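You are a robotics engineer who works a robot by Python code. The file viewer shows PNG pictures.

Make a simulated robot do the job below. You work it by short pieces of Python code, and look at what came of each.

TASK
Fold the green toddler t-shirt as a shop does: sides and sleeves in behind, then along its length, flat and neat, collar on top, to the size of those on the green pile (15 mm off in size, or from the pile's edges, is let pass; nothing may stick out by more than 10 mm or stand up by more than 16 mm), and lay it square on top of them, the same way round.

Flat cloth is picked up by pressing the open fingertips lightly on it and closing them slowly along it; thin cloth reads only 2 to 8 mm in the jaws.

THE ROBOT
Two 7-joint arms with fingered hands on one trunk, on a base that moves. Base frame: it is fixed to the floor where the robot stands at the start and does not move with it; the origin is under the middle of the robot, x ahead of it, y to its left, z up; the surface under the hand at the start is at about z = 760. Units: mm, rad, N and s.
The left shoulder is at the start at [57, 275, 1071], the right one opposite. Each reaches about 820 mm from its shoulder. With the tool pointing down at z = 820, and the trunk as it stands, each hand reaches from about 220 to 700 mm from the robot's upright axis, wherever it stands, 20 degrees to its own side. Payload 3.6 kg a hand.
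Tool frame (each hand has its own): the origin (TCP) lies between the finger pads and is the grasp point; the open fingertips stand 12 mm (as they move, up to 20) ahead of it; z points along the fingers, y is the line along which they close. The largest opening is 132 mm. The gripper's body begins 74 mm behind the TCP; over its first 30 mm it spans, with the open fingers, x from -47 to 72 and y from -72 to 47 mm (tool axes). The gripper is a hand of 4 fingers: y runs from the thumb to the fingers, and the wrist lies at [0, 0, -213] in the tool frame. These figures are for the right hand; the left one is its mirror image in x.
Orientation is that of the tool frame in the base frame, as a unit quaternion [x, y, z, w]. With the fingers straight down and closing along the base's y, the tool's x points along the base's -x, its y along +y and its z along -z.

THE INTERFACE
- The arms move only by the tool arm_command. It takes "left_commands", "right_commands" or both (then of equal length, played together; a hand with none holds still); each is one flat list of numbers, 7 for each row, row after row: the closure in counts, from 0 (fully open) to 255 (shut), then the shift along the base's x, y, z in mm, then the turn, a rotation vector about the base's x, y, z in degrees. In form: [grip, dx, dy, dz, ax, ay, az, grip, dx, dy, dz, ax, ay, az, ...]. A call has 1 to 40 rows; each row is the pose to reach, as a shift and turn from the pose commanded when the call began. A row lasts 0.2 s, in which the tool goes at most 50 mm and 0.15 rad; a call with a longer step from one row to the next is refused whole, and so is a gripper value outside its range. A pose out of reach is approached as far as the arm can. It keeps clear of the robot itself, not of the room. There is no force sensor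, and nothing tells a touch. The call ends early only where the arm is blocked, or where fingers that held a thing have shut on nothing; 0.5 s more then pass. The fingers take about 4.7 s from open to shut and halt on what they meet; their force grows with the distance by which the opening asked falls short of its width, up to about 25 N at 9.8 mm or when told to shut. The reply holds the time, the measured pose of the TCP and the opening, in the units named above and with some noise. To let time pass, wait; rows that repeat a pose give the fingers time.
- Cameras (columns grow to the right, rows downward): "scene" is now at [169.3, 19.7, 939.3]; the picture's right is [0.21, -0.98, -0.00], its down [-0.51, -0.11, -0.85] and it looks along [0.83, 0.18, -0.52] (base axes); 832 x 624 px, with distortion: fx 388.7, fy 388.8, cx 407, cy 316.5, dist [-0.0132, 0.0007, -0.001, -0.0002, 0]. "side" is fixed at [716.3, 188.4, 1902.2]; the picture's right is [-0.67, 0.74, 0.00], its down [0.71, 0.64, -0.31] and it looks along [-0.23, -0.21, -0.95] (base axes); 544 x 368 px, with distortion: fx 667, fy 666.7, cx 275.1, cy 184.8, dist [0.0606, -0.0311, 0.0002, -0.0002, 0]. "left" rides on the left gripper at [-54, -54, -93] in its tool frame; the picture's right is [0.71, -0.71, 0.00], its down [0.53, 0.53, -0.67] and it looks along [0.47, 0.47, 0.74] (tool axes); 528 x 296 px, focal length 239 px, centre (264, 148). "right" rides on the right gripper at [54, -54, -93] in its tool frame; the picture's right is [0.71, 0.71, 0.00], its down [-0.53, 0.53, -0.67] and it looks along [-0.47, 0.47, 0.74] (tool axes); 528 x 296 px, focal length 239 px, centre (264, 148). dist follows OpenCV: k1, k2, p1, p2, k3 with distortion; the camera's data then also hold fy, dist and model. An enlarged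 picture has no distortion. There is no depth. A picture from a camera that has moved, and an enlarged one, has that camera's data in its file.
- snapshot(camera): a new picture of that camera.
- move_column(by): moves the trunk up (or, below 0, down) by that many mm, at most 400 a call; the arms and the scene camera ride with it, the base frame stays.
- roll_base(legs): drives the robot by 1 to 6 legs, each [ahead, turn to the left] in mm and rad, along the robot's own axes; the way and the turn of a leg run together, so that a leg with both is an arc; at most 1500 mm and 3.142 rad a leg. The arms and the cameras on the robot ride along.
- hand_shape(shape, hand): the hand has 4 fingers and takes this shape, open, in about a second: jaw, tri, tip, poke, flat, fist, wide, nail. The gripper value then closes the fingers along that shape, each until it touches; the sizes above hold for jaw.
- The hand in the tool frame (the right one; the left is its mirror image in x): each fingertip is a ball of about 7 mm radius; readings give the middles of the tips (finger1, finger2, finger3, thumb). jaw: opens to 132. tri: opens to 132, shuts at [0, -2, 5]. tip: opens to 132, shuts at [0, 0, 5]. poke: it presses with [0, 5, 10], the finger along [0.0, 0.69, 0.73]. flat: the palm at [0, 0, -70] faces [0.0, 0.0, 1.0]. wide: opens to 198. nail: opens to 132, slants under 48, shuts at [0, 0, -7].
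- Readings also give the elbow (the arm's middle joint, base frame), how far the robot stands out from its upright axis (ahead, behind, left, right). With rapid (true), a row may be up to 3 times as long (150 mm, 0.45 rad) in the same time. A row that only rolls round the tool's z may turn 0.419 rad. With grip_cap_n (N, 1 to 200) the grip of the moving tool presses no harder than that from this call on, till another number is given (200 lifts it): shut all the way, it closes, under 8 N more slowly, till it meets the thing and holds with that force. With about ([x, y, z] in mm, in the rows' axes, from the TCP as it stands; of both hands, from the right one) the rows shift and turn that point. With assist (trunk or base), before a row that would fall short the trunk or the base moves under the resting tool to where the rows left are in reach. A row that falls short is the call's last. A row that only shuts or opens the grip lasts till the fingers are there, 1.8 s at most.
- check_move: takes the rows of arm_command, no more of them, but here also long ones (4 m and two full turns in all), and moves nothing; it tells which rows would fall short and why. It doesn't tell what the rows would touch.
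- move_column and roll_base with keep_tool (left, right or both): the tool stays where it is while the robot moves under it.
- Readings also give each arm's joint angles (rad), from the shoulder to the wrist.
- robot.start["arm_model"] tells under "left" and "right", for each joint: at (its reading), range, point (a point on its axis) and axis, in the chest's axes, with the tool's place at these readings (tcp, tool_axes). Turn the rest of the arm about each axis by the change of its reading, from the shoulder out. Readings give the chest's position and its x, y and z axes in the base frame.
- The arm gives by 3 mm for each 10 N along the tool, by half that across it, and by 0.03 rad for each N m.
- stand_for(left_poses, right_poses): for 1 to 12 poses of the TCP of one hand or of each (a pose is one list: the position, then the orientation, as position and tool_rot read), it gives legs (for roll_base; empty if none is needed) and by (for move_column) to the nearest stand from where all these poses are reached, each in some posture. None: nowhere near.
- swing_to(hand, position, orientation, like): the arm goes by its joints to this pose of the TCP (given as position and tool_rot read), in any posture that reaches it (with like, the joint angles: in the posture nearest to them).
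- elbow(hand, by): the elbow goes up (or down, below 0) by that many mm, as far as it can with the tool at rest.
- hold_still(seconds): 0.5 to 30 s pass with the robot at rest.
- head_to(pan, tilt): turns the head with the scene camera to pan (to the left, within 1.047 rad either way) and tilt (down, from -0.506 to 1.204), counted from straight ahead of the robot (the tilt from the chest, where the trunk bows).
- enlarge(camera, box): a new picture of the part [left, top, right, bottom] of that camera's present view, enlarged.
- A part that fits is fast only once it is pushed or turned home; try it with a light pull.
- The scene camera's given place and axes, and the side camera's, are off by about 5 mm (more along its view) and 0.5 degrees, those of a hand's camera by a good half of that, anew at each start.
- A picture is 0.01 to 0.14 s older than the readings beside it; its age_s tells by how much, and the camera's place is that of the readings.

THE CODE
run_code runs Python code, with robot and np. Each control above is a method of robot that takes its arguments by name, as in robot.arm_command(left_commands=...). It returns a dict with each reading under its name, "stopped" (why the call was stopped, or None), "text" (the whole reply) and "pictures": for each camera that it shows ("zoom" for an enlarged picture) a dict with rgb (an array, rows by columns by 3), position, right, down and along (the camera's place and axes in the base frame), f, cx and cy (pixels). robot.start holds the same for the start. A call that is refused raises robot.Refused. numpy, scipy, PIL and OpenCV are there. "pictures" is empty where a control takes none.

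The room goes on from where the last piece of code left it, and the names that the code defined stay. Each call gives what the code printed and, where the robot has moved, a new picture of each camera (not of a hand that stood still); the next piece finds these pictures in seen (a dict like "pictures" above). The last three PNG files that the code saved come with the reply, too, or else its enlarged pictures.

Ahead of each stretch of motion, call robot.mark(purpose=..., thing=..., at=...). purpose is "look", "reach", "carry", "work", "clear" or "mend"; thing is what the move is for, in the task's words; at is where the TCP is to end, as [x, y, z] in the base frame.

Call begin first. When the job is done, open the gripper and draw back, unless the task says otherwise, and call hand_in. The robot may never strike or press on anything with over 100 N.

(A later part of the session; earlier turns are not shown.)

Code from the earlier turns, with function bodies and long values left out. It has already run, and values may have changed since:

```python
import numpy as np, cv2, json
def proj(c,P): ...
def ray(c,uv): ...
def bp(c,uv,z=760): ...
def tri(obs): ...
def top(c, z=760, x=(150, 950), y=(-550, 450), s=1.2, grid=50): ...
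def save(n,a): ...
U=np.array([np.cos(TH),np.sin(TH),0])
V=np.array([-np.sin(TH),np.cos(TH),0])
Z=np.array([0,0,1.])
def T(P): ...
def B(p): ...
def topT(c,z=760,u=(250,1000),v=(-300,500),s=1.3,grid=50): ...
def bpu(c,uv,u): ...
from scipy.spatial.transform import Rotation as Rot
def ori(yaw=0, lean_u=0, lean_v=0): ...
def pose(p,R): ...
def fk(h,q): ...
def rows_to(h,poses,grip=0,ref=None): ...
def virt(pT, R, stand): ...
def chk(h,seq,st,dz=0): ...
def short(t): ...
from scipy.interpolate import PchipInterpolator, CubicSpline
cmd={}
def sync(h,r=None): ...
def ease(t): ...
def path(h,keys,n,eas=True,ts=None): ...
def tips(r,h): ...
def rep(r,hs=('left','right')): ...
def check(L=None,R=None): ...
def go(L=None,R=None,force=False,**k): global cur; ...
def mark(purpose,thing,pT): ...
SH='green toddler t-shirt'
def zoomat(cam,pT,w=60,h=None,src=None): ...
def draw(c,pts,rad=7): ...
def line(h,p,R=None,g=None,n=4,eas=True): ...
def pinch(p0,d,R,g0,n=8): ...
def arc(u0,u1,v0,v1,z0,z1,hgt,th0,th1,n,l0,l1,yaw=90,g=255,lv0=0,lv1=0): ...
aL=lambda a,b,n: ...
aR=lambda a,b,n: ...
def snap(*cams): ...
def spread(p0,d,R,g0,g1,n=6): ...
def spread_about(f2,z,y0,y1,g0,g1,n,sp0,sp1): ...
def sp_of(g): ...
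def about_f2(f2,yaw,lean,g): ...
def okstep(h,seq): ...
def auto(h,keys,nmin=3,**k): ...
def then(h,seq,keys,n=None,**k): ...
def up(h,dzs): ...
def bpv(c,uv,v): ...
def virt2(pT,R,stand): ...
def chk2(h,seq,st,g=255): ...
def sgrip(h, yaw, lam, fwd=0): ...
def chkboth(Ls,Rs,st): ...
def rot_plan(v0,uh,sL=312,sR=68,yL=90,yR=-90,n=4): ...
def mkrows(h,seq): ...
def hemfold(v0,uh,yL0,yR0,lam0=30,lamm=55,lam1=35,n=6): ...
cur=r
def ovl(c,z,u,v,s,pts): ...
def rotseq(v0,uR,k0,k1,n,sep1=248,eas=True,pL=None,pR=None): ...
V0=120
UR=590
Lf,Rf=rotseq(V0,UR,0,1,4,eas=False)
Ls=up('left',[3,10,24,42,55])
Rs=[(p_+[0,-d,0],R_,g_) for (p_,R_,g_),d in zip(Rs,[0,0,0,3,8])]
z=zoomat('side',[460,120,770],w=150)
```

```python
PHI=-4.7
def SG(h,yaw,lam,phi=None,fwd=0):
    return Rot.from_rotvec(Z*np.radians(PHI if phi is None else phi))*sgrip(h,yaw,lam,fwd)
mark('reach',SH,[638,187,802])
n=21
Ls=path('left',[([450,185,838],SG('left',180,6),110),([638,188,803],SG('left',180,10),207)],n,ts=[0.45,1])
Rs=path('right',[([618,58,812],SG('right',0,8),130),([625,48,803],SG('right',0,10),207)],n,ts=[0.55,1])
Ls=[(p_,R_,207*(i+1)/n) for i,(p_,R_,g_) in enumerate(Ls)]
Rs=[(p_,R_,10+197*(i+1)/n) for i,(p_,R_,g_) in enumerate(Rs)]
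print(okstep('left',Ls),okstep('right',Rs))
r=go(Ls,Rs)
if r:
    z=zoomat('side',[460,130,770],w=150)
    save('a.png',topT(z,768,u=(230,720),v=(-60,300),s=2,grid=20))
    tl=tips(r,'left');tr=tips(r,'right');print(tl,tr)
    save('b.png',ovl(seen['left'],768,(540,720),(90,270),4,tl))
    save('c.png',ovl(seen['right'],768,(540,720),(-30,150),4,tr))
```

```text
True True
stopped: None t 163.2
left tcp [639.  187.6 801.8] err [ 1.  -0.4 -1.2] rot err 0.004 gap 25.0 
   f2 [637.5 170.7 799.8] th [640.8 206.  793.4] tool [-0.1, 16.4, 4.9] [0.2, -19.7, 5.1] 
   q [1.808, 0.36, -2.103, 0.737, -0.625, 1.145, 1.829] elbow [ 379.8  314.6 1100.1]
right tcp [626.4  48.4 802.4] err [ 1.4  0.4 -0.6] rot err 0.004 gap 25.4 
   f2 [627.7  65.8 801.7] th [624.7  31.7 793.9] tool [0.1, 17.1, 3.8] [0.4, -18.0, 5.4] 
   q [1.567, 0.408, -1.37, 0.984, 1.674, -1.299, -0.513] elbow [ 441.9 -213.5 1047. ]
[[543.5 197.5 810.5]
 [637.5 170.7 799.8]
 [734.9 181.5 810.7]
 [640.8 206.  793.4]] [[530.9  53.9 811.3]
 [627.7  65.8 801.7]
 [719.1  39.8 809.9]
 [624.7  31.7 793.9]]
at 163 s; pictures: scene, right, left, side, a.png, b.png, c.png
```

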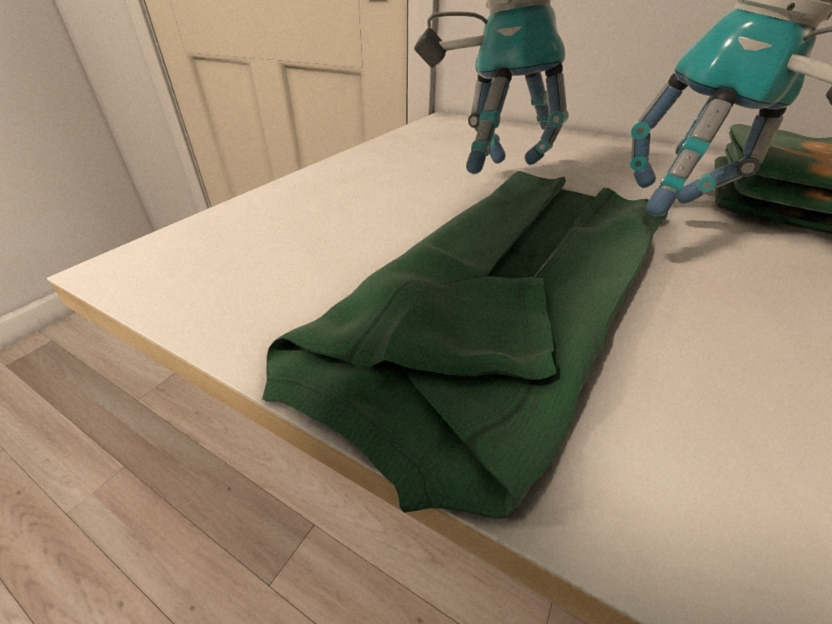

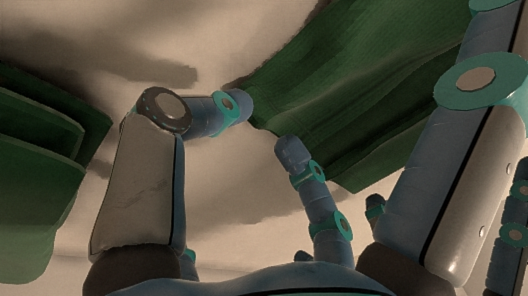

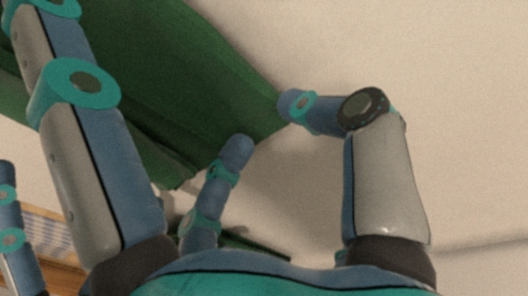

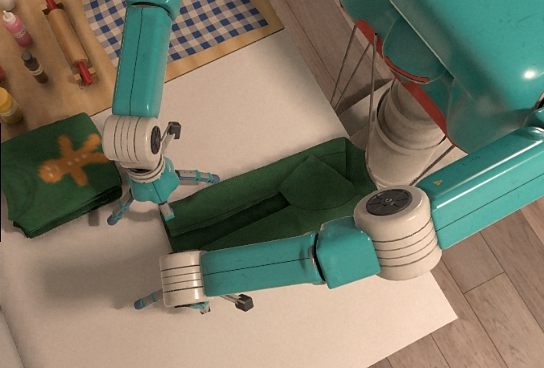

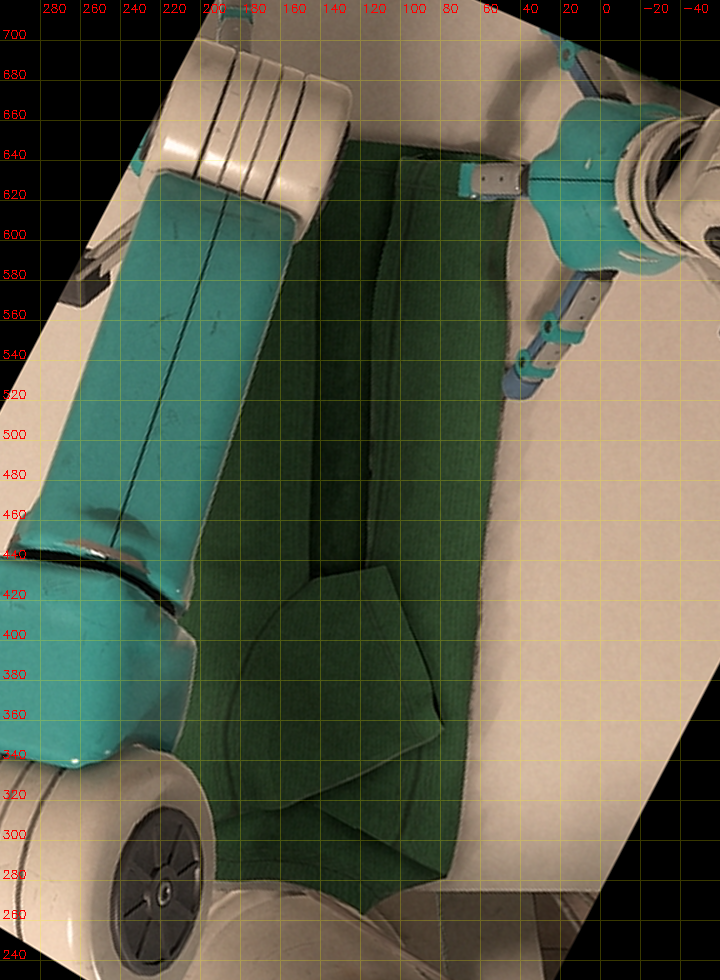

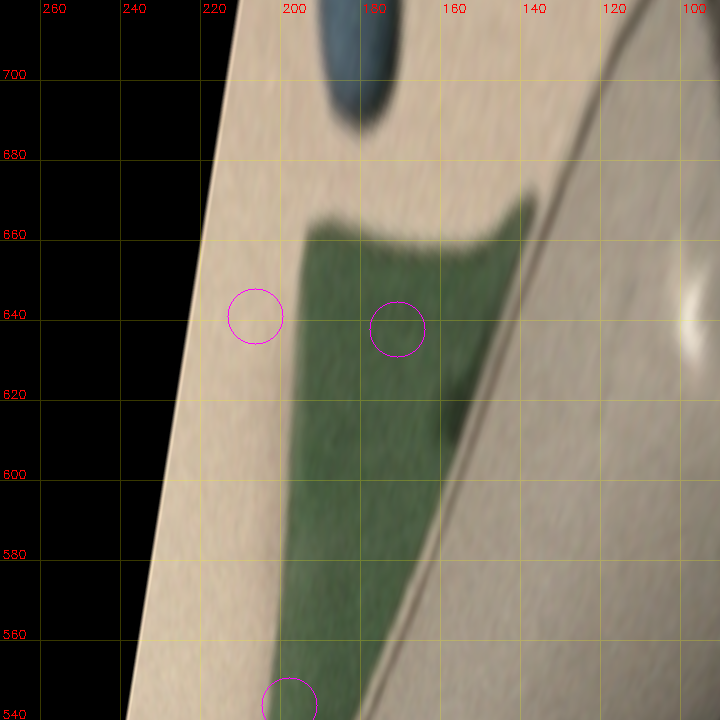

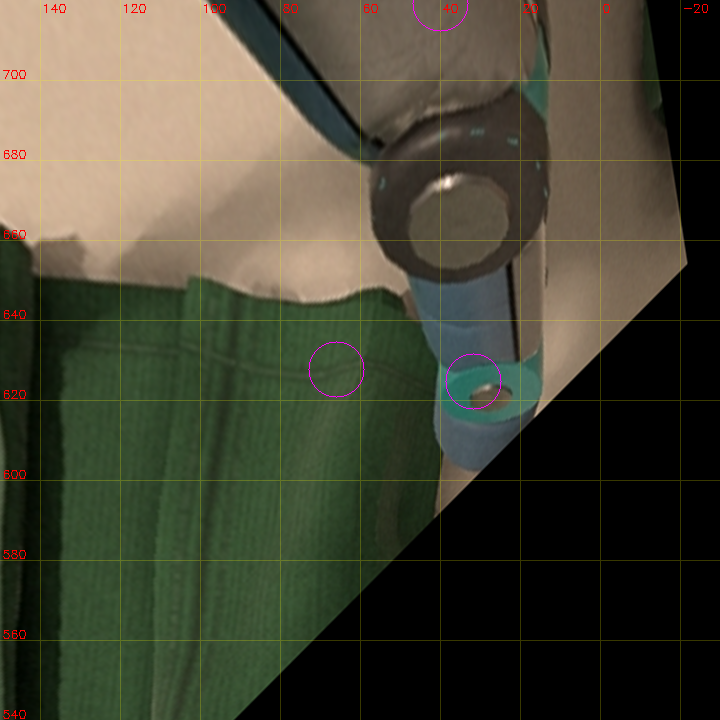

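```python
mark('reach',SH,[639,181,773.5])
tv=np.array([-np.sin(np.radians(PHI)),np.cos(np.radians(PHI)),0]);sv=np.array([np.cos(np.radians(PHI)),np.sin(np.radians(PHI)),0])
pl=np.array([639.5,186.0,774.4]);pr=np.array([624,47.5,773.9])
RL=SG('left',180,5);RR=SG('right',0,5)
Ls=path('left',[(pl+[0,0.5,10],RL,207),(pl,RL,207)],5,ts=[0.5,1])+pinch(pl,-5*tv+[0,0,-0.8],RL,207,6)[1:]
Rs=path('right',[(pr+[0,-0.5,10],RR,207),(pr,RR,207)],5,ts=[0.5,1])+pinch(pr,5*tv+[0,0,-0.8],RR,207,6)[1:]
r=go(Ls,Rs)
print(tips(r,'left'),tips(r,'right'))
save('a.png',zoomat('scene',[635,120,775],w=110)['rgb'])
save('b.png',robot.enlarge(camera='left',box=[180,60,380,200])['pictures']['zoom']['rgb'])
save('c.png',robot.enlarge(camera='right',box=[160,60,360,200])['pictures']['zoom']['rgb'])
```

```text
stopped: None t 167.7
left tcp [640.  181.2 773. ] err [ 0.9  0.2 -0.6] rot err 0.009 gap 9.4 
   f2 [639.6 178.9 772.3] th [640.  188.8 769.1] tool [-0.2, 2.3, 0.9] [-0.6, -7.9, 3.2] 
   q [1.763, 0.258, -2.14, 0.63, -0.663, 1.164, 1.854] elbow [ 381.2  290.4 1075.2]
right tcp [625.6  51.7 774.3] err [ 1.2 -0.8  1.2] rot err 0.007 gap 10.9 
   f2 [626.1  57.  772.7] th [626.1  43.8 770.6] tool [-0.1, 5.1, 2.1] [-1.1, -8.2, 3.0] 
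   q [1.576, 0.304, -1.445, 0.841, 1.686, -1.318, -0.548] elbow [ 436.8 -182.4 1037. ]
[[559.5 187.8 771.4]
 [639.6 178.9 772.3]
 [714.4 174.5 768.4]
 [640.  188.8 769.1]] [[547.6  58.4 772.3]
 [626.1  57.  772.7]
 [699.8  46.2 769.9]
 [626.1  43.8 770.6]]
at 168 s; pictures: scene, right, left, side, a.png, b.png, c.png
```

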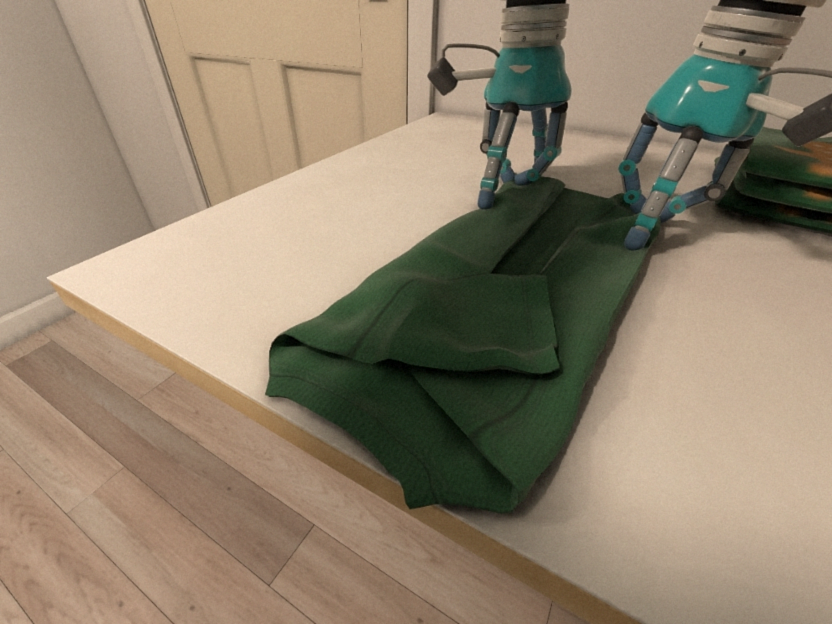

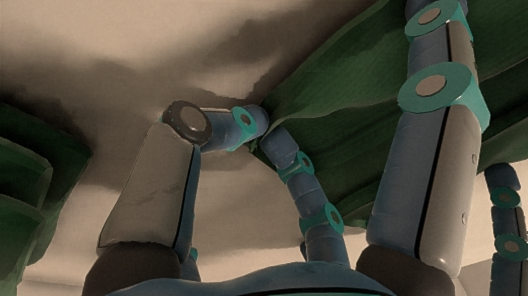

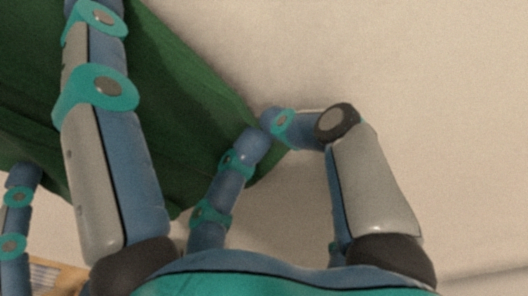

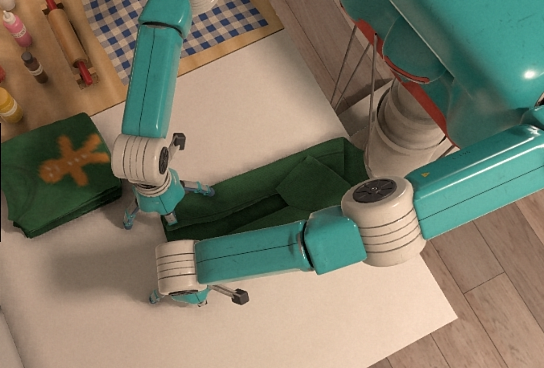

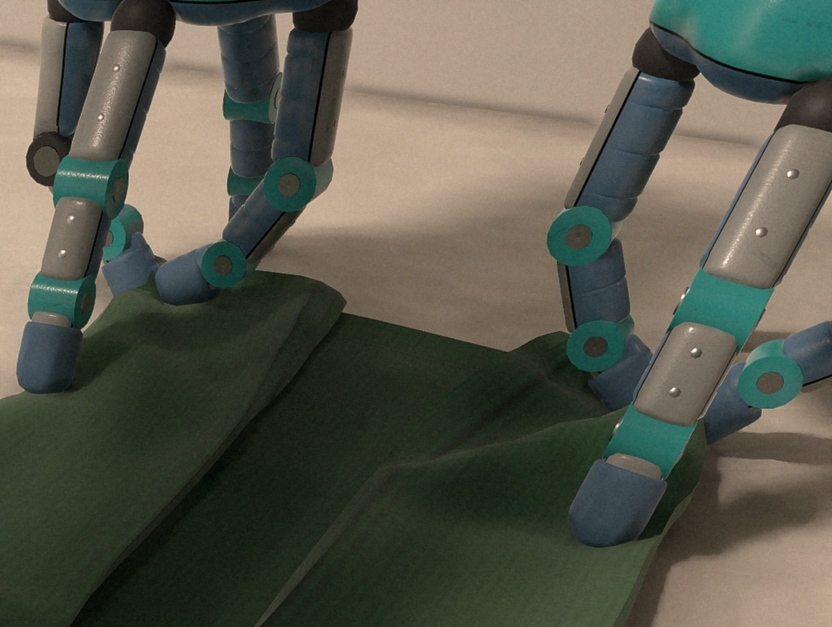

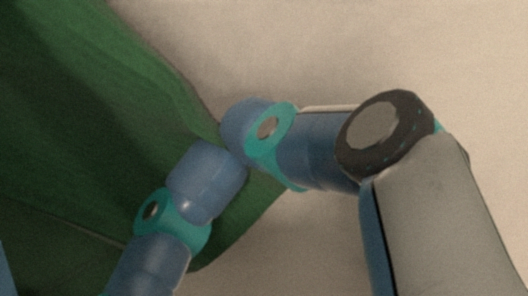

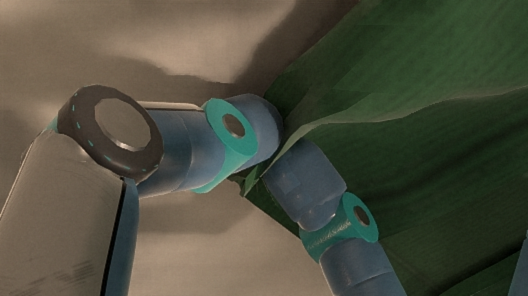

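```python
OFF=np.array([0,-2.6,2.3])
GL=cmd['left'][0]+cmd['left'][1].apply(OFF)@np.array([U,V,Z]).T
GR=cmd['right'][0]+cmd['right'][1].apply(OFF)@np.array([U,V,Z]).T
C0=(GL+GR)/2;W0=(GL-GR)@tv/2;SK=(GL-GR)@sv/2
print(GL,GR,C0,W0,SK)
def tcp_of(P,R,off=None): return np.asarray(P,float)-T(R.apply(OFF if off is None else off))
def foldpose(thd,trav=326,H=138,zend=790,dw=2.0,dt=0):
    th=np.radians(thd);k=thd/180
    c=C0-sv*trav*(1-np.cos(th))/2+tv*dt*k;c=c.copy();c[2]=C0[2]+H*np.sin(th)+(zend-C0[2])*(1-np.cos(th))/2
    lam=float(PchipInterpolator([0,12,30,60,90,120,150,180],[5,24,42,58,62,59,48,38])(thd))
    yw=float(PchipInterpolator([0,12,30,60,90,120,150,180],[0,7,27,60,90,120,152,180])(thd))
    w=W0+dw*min(1,thd/25)
    RL=SG('left',180-yw,lam);RR=SG('right',yw,lam)
    return (tcp_of(c+tv*w+sv*SK*np.cos(th),RL),RL,255),(tcp_of(c-tv*w-sv*SK*np.cos(th),RR),RR,255)
for t_ in range(0,181,15):
    a,b=foldpose(t_)
    iL=[a[0]+T(a[1].apply(x)) for x in ([80,0,4],[-80,0,4])];iR=[b[0]+T(b[1].apply(x)) for x in ([80,0,4],[-80,0,4])]
    print(t_,a[0],b[0],'idle gap %.0f'%min(np.linalg.norm(x-y) for x in iL for y in iR),'idle zmin %.0f'%min(x[2] for x in iL+iR))
S=[foldpose(t_) for t_ in np.linspace(6,180,30)]
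print(check([s[0] for s in S],[s[1] for s in S]))
S=[foldpose(t_) for t_ in (1.2,3.5,6.5,10,13)]
Ls=[s[0] for s in S];Rs=[s[1] for s in S]
print(okstep('left',Ls),okstep('right',Rs))
mark('work',SH,foldpose(180)[0][0])
r=go(Ls,Rs)
save('a.png',zoomat('scene',[635,120,790],w=110)['rgb'])
save('b.png',robot.enlarge(camera='left',box=[180,60,380,200])['pictures']['zoom']['rgb'])
save('c.png',robot.enlarge(camera='right',box=[160,60,360,200])['pictures']['zoom']['rgb'])
```

```text
[639.3 183.4 771.1] [624.2  50.1 770.6] [631.8 116.8 770.8] 67.04181048575079 2.049698025209514
0 [639.1 181.  773.4] [624.4  52.5 773.4] idle gap 129 idle zmin 769
15 [633.2 183.9 810.1] [618.3  50.6 810.1] idle gap 107 idle zmin 800
30 [616.2 187.1 844.4] [601.4  50.2 844.4] idle gap 78 idle zmin 817
45 [589.5 190.1 874.1] [575.2  51.5 874.1] idle gap 65 idle zmin 828
60 [555.1 193.6 897.5] [541.5  53.6 897.5] idle gap 60 idle zmin 837
75 [515.2 197.3 912.9] [502.5  56.4 912.9] idle gap 59 idle zmin 843
90 [472.5 201.2 919.5] [460.9  59.5 919.5] idle gap 60 idle zmin 847
105 [430.1 205.  916.7] [419.4  62.6 916.7] idle gap 61 idle zmin 847
120 [390.7 208.5 904.8] [381.   65.4 904.8] idle gap 65 idle zmin 843
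135 [357.1 211.6 884.6] [348.2  67.8 884.6] idle gap 73 idle zmin 837
150 [331.5 214.  857.5] [323.2  69.6 857.5] idle gap 88 idle zmin 827
165 [315.7 215.4 825.4] [307.8  70.7 825.4] idle gap 112 idle zmin 810
180 [310.7 215.9 790.2] [302.9  71.  790.2] idle gap 140 idle zmin 787
every row is in reach
True True
stopped: None t 169.4
left tcp [636.  183.6 804.9] err [ 1.3  0.1 -0.4] rot err 0.001 gap 9.0 
   f2 [635.3 181.2 805. ] th [637.  189.3 798.6] tool [-0.2, 2.3, 0.9] [-0.6, -7.9, 3.2] 
   q [1.709, 0.471, -1.93, 0.756, -0.538, 1.134, 1.555] elbow [ 376.7  354.9 1081.9]
right tcp [620.4  51.2 805.4] err [0.6 0.4 0.1] rot err 0.007 gap 10.5 
   f2 [620.2  56.7 805.7] th [622.1  45.1 799.2] tool [-0.1, 5.1, 2.1] [-1.1, -8.2, 3.0] 
   q [1.452, 0.565, -1.285, 1.203, 1.71, -1.086, -0.658] elbow [ 440.9 -271.6 1028.1]
at 169 s; pictures: scene, right, left, side, a.png, b.png, c.png
```

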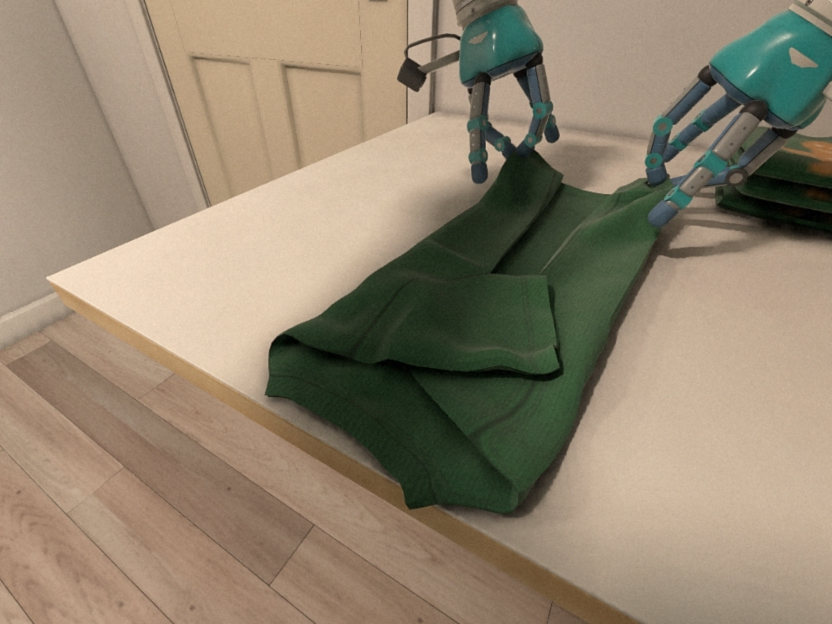

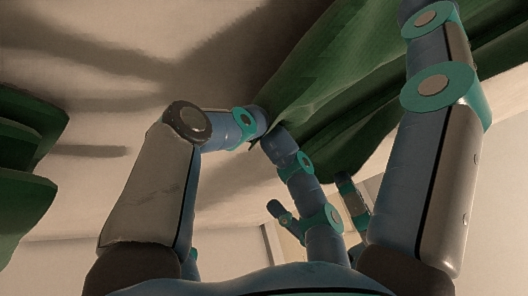

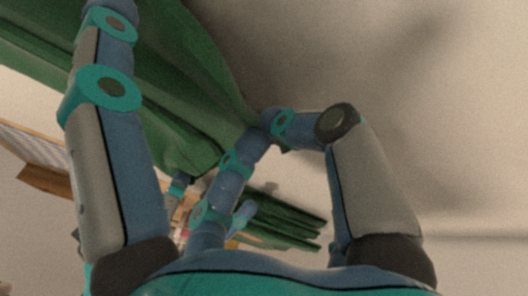

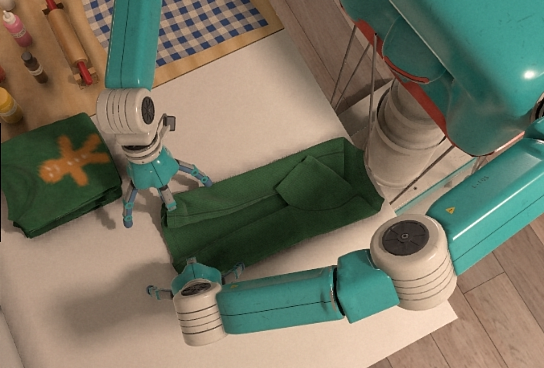

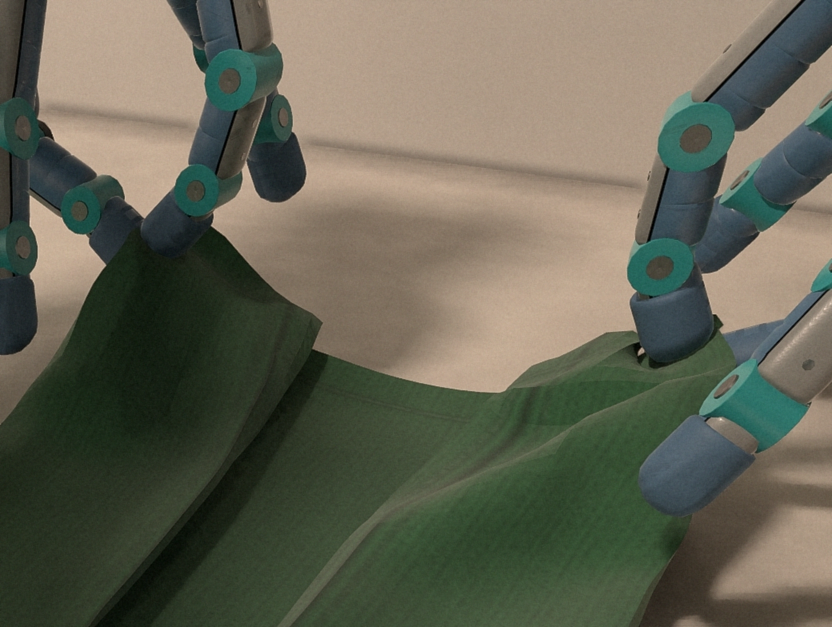

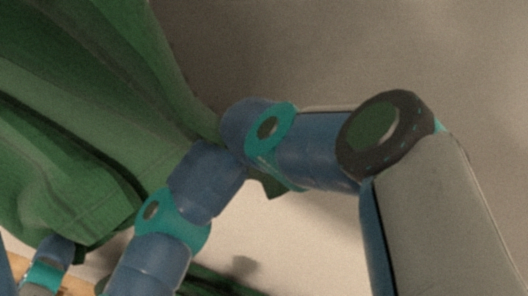

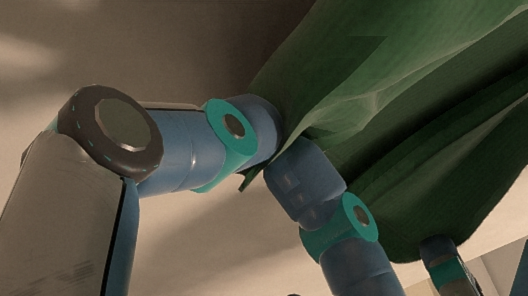

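```python
print(cmd['left'][0],cmd['right'][0],cur['time'])
def dwf(t_): return float(np.interp(t_,[13,35],[1.04,7.5]))/min(1,t_/25)
ths=13+(92-13)*(0.5*ease(np.arange(1,18)/17)+0.5*np.arange(1,18)/17)
S=[foldpose(t_,dw=dwf(t_)) for t_ in ths]
Ls=[s[0] for s in S];Rs=[s[1] for s in S]
print(okstep('left',Ls),okstep('right',Rs))
r=go(Ls,Rs)
```

```text
[634.7 183.5 805.3] [619.8  50.8 805.3] 169.4
True True
stopped: None t 173.4
left tcp [468.3 206.8 919.3] err [ 1.  -0.3 -0.4] rot err 0.006 gap 8.6 
   f2 [467.4 207.7 918.4] th [475.9 203.5 917.5] tool [-1.1, 1.0, -0.3] [-0.6, -7.9, 3.2] 
   q [1.33, 1.206, -1.3, 1.759, -0.469, 0.935, 0.12] elbow [ 251.3  559.3 1069.2]
right tcp [456.1  54.3 919.4] err [ 1.3 -0.1 -0.3] rot err 0.003 gap 10.5 
   f2 [451.2  56.5 918.3] th [464.5  57.  919.2] tool [-0.1, 5.1, 2.1] [-1.1, -8.2, 3.0] 
   q [1.114, 0.965, -0.988, 2.162, 1.417, -0.609, -1.625] elbow [ 385.2 -415.4  992. ]
at 173 s; pictures: scene, right, left, side
```

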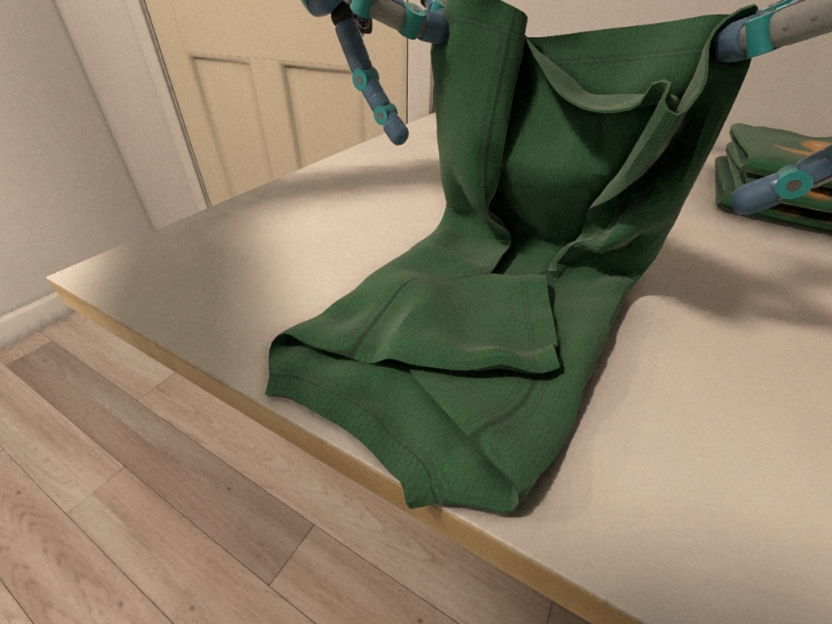

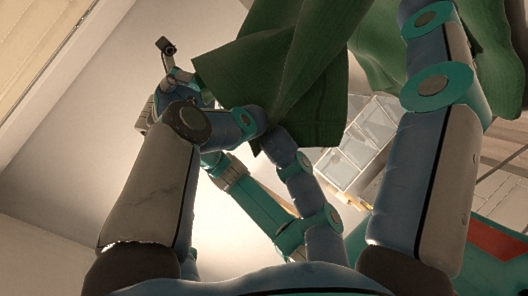

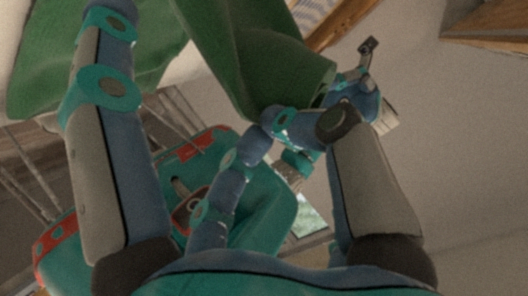

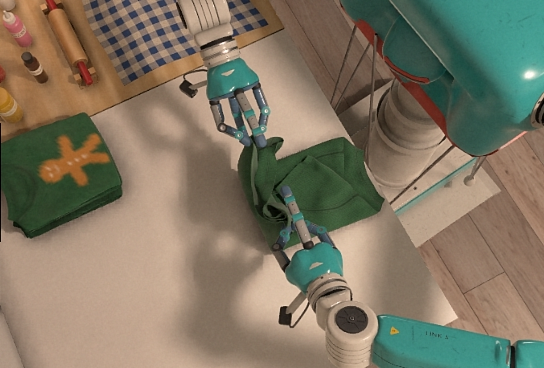

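```python
save('a.png',robot.enlarge(camera='scene',box=[400,0,800,300])['pictures']['zoom']['rgb'])
z=zoomat('side',[440,130,830],w=90)
save('b.png',z['rgb'])
save('c.png',topT(z,770,u=(230,560),v=(-10,290),s=2.5,grid=20))
```

```text
at 176 s; pictures: a.png, b.png, c.png
```

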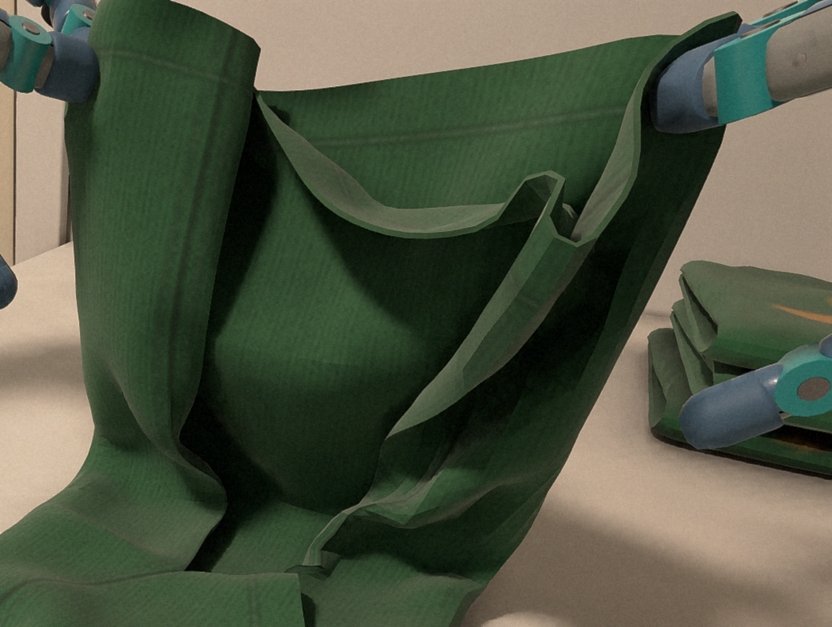

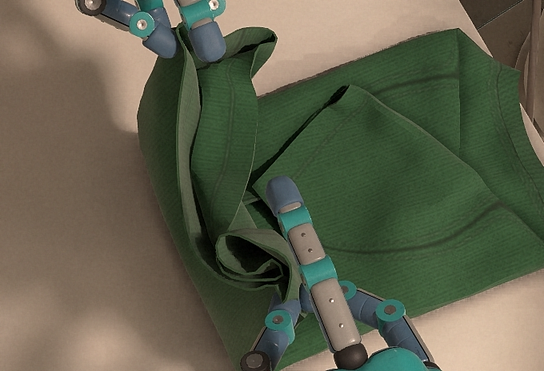

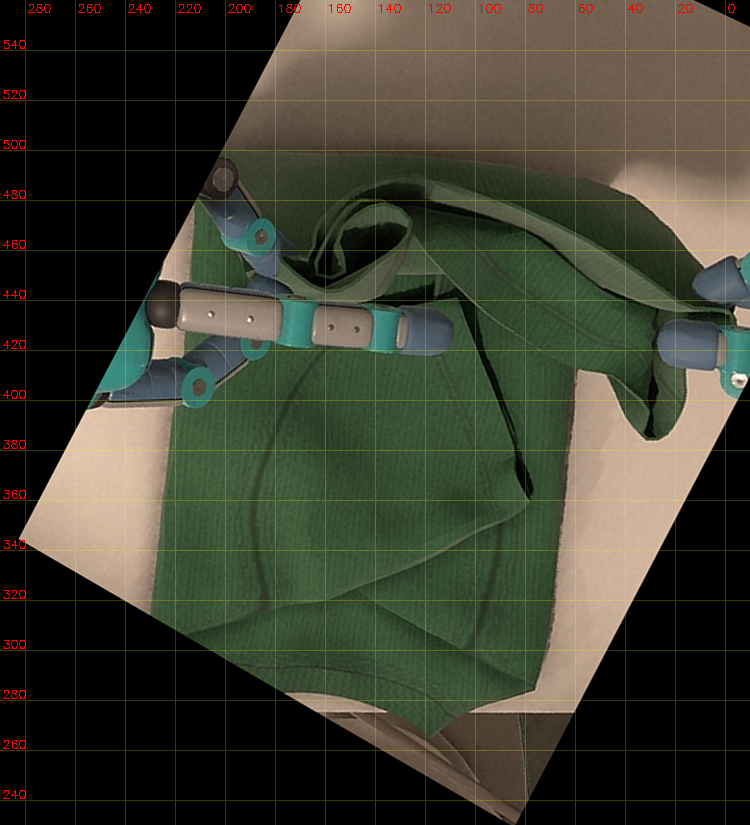

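```python
def foldpose2(thd,dwl=7.5,dwr=7.5,lam=None,trav=326,H=138,zend=790,dz=0,ds=0):
    th=np.radians(thd)
    c=C0-sv*trav*(1-np.cos(th))/2+sv*ds;c=c.copy();c[2]=C0[2]+H*np.sin(th)+(zend-C0[2])*(1-np.cos(th))/2+dz
    if lam is None: lam=float(PchipInterpolator([60,90,120,150,165,180],[58,62,62,58,52,44])(thd))
    RL=SG('left',180-thd,lam);RR=SG('right',thd,lam)
    return (tcp_of(c+tv*(W0+dwl)+sv*SK*np.cos(th),RL),RL,255),(tcp_of(c-tv*(W0+dwr)-sv*SK*np.cos(th),RR),RR,255)
k=0.5*ease(np.arange(1,11)/10)+0.5*np.arange(1,11)/10
S=[foldpose2(92+46*x,7.5,7.5-6*x) for x in k]
Ls=[s[0] for s in S];Rs=[s[1] for s in S]
print(okstep('left',Ls),okstep('right',Rs))
r=go(Ls,Rs)
save('a.png',robot.enlarge(camera='scene',box=[250,20,830,455])['pictures']['zoom']['rgb'])
z=zoomat('side',[400,130,820],w=90)
save('b.png',z['rgb'])
```

```text
True True
stopped: None t 178.0
left tcp [353.  217.7 879.1] err [ 1.4  0.2 -0.2] rot err 0.005 gap 8.6 
   f2 [350.9 218.8 877.9] th [358.3 211.7 882.2] tool [0.7, 2.6, -0.2] [-0.6, -7.9, 3.2] 
   q [1.007, 1.431, -1.126, 2.197, -0.663, 0.764, -0.599] elbow [ 170.7  601.9 1054. ]
right tcp [343.3  69.1 879.3] err [ 0.8  0.3 -0. ] rot err 0.003 gap 10.5 
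   f2 [339.8  69.3 875. ] th [348.4  74.7 883.7] tool [-0.1, 5.1, 2.1] [-1.1, -8.2, 3.0] 
   q [1.065, 0.876, -1.161, 2.484, 0.75, -0.733, -1.827] elbow [ 387.3 -397.7  962. ]
at 178 s; pictures: scene, right, left, side, a.png, b.png
```

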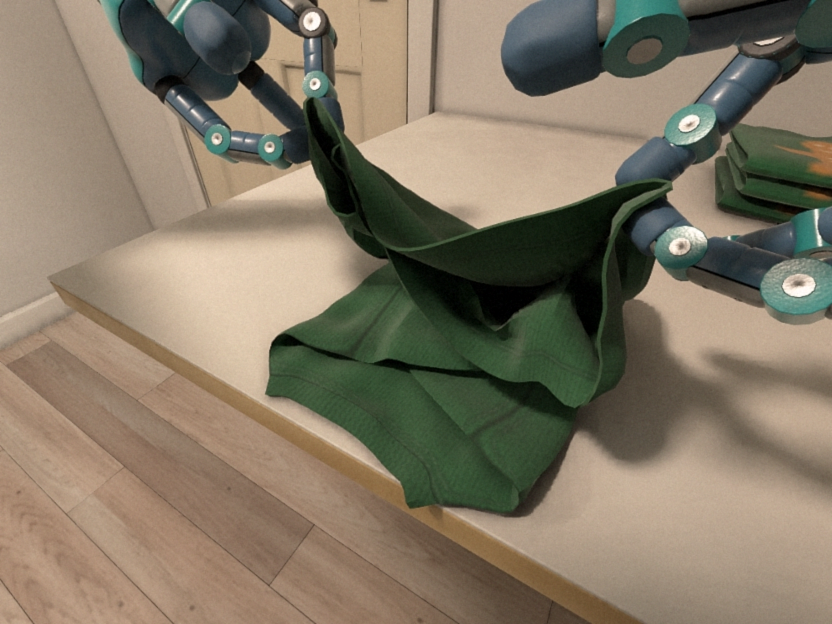

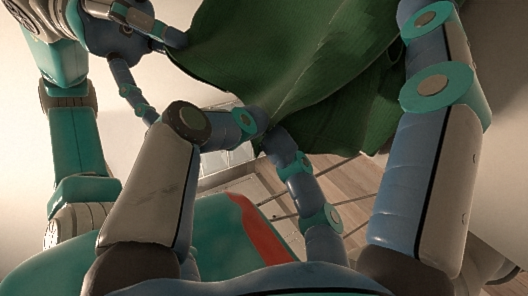

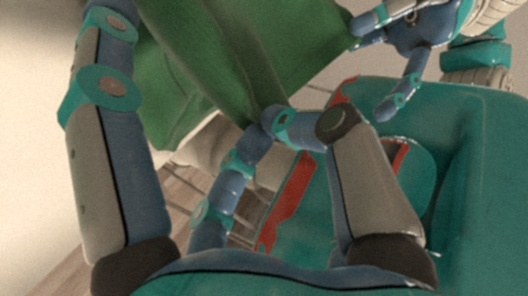

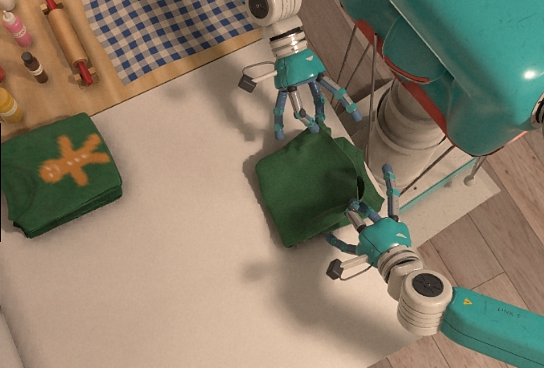

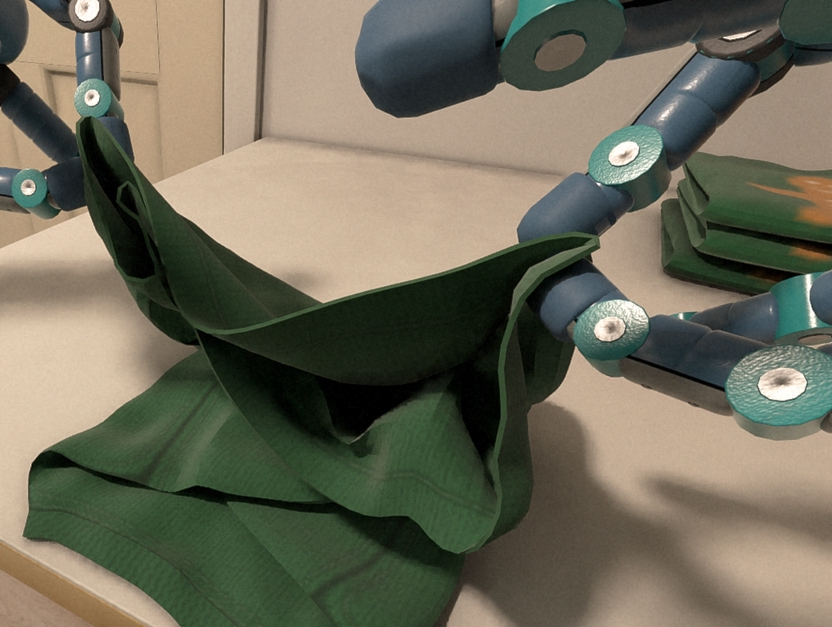

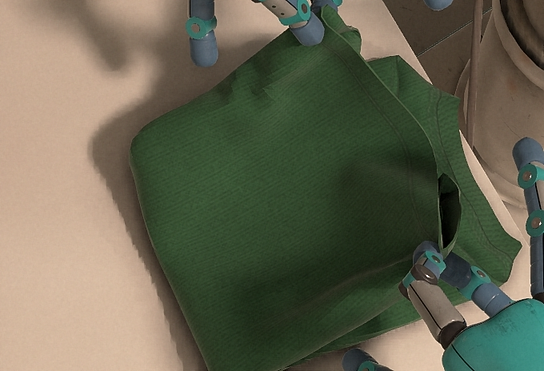

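```python
mark('mend',SH,foldpose(0)[0][0])
n=24
k=0.5*ease(np.arange(1,n+1)/n)+0.5*np.arange(1,n+1)/n
S=[]
for x in k:
    t_=138-(138-30)*x
    if t_>=92: S.append(foldpose2(t_,7.5,7.5-6*(t_-92)/46))
    else: S.append(foldpose(t_,dw=7.5))
Ls=[s[0] for s in S];Rs=[s[1] for s in S]
print(okstep('left',Ls),okstep('right',Rs))
r=go(Ls,Rs)
save('a.png',zoomat('scene',[570,120,810],w=150)['rgb'])
z=zoomat('side',[520,130,800],w=90)
save('b.png',z['rgb'])
```

```text
True True
stopped: None t 183.6
left tcp [618.2 192.5 843.9] err [ 1.5 -0.1 -0.5] rot err 0.006 gap 8.6 
   f2 [617.1 191.6 845.1] th [621.5 195.5 836.6] tool [-0.2, 1.8, -0.2] [-0.6, -7.9, 3.2] 
   q [1.618, 0.667, -1.716, 0.911, -0.454, 1.147, 1.127] elbow [ 360.4  416.1 1077. ]
right tcp [601.9  44.9 844.2] err [ 1.   0.2 -0.2] rot err 0.004 gap 10.5 
   f2 [600.1  49.9 845.7] th [606.4  41.5 837.4] tool [-0.1, 5.1, 2.1] [-1.1, -8.2, 3.0] 
   q [1.33, 0.745, -1.162, 1.461, 1.777, -0.892, -1.016] elbow [ 426.3 -336.5 1015. ]
at 184 s; pictures: scene, right, left, side, a.png, b.png
```

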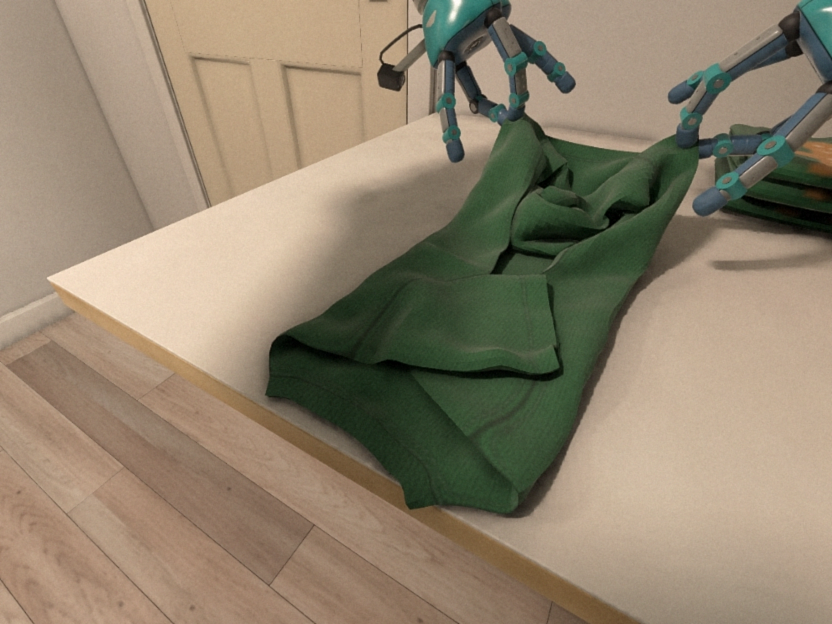

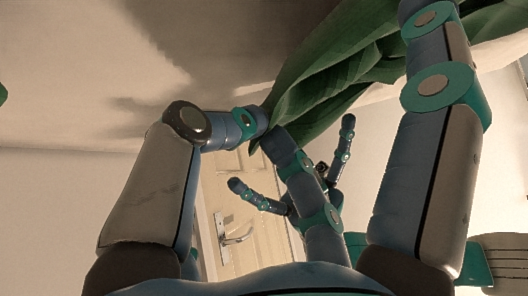

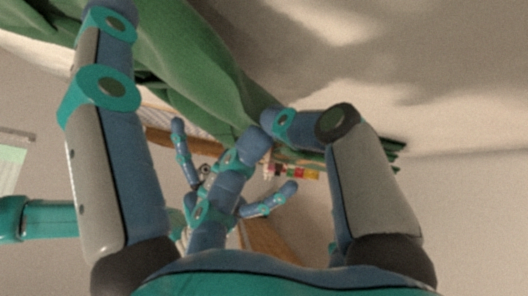

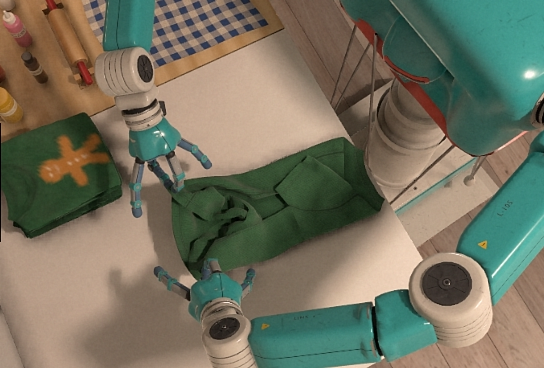

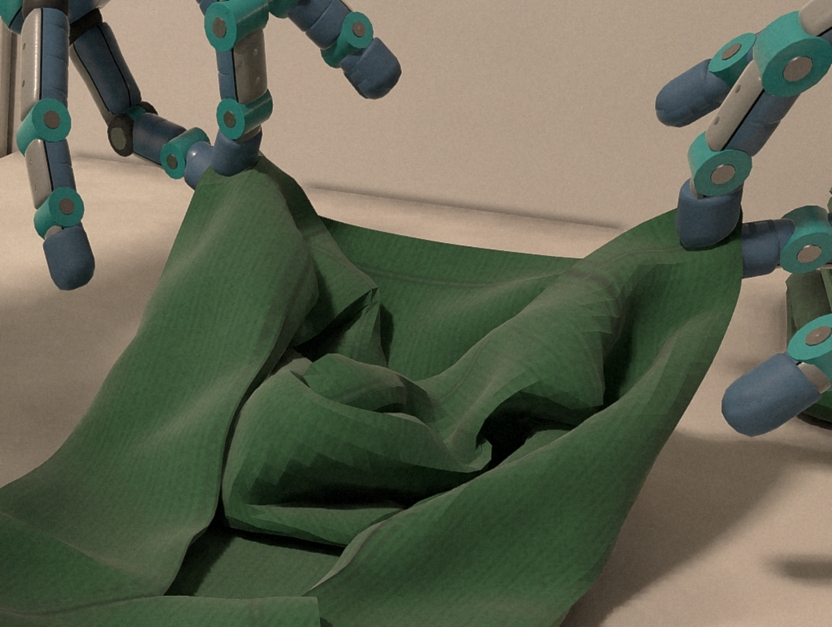

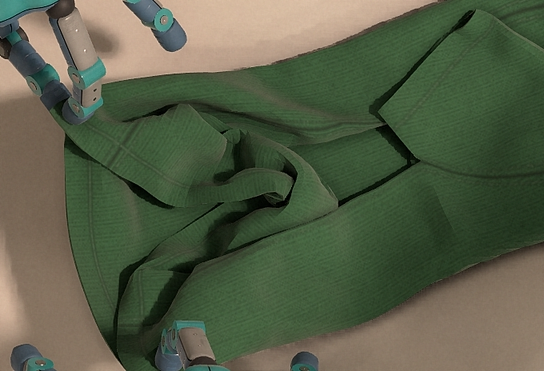

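```python
mark('mend',SH,foldpose(3)[0][0])
ths=[27,22,16,10.5,6,3.5]
S=[foldpose(t_,dw=8.5/min(1,t_/25)) for t_ in ths]
Ls=[s[0] for s in S];Rs=[s[1] for s in S]
def rel(seq,sg,g1=200,n=5,out=9,upz=4):
    p0,R0,g0=seq[-1]
    return seq+[(p0+sg*tv*out*i/n+[0,0,upz*i/n],R0,g0+(g1-g0)*i/n) for i in range(1,n+1)]
Ls=rel(Ls,1);Rs=rel(Rs,-1)
Ls=then('left',Ls,[(Ls[-1][0]+[0,6,18],Ls[-1][1],200),(Ls[-1][0]+[5,45,62],SG('left',180,15),200)],6)
Rs=then('right',Rs,[(Rs[-1][0]+[0,-4,18],Rs[-1][1],200),(Rs[-1][0]+[-10,-15,70],SG('right',0,15),200)],6)
print(okstep('left',Ls),okstep('right',Rs))
r=go(Ls,Rs)
save('a.png',zoomat('scene',[570,120,780],w=130)['rgb'])
z=zoomat('side',[560,125,775],w=75)
save('b.png',topT(z,775,u=(420,700),v=(10,240),s=3.5,grid=20))
```

```text
False False
Traceback (most recent call last):
  File "code83", line 12, in <module>
    r=go(Ls,Rs)
  File "code13", line 48, in go
    r=robot.arm_command(**kw,**k);cur=r
Refused: row 3 steps farther than a row can; nothing moved
at 184 s; pictures: scene, side
```

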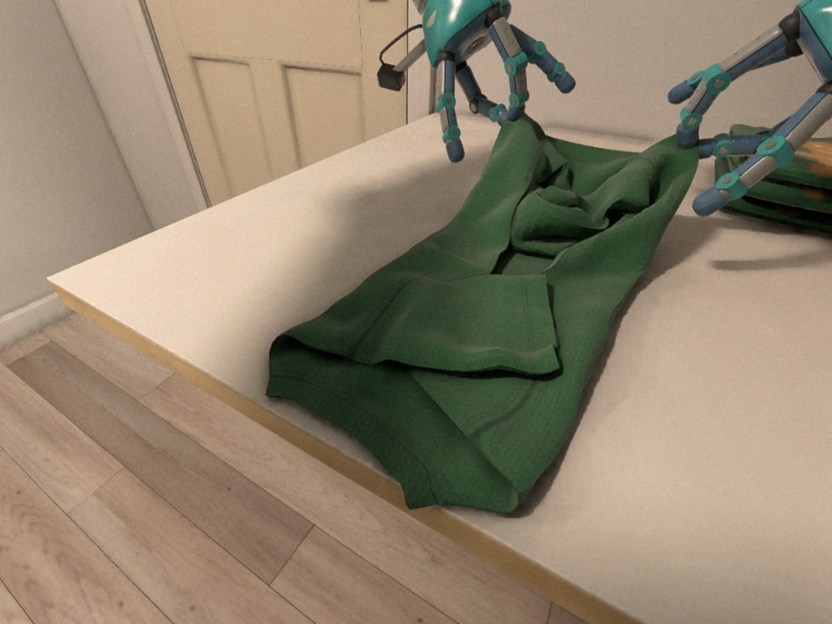

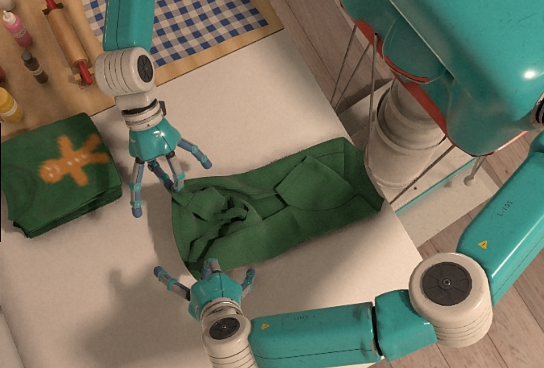

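```python
ths=[27.5,24,20,16,12.5,9,6,3.5]
S=[foldpose(t_,dw=8.5/min(1,t_/25)) for t_ in ths]
Ls=[s[0] for s in S];Rs=[s[1] for s in S]
Ls=rel(Ls,1);Rs=rel(Rs,-1)
Ls=then('left',Ls,[(Ls[-1][0]+[0,6,18],Ls[-1][1],200),(Ls[-1][0]+[5,55,62],SG('left',180,15),200)],6)
Rs=then('right',Rs,[(Rs[-1][0]+[0,-4,18],Rs[-1][1],200),(Rs[-1][0]+[-10,-15,70],SG('right',0,15),200)],6)
print(okstep('left',Ls),okstep('right',Rs))
r=go(Ls,Rs)
save('a.png',zoomat('scene',[570,120,780],w=130)['rgb'])
z=zoomat('side',[560,125,775],w=75)
save('b.png',topT(z,775,u=(420,700),v=(10,240),s=3.5,grid=20))
```

```text
True True
stopped: None t 187.8
left tcp [646.6 254.  847.3] err [ 1.4  0.2 -0.7] rot err 0.005 gap 29.2 
   f2 [645.1 232.4 848. ] th [648.3 272.6 836.2] tool [0.3, 21.1, 5.0] [0.2, -21.0, 5.8] 
   q [1.796, 0.527, -2.012, 0.712, -0.609, 1.265, 1.682] elbow [ 372.4  363.9 1113.9]
right tcp [613.7  19.2 855.6] err [ 1.1 -0.6 -0.4] rot err 0.005 gap 27.7 
   f2 [615.2  40.4 855.9] th [611.9  -0.4 845.6] tool [0.2, 20.6, 5.2] [0.2, -21.6, 4.6] 
   q [1.597, 0.616, -1.34, 1.243, 1.747, -1.281, -0.45] elbow [ 442.1 -272.1 1077. ]
at 188 s; pictures: scene, right, left, side, a.png, b.png
```

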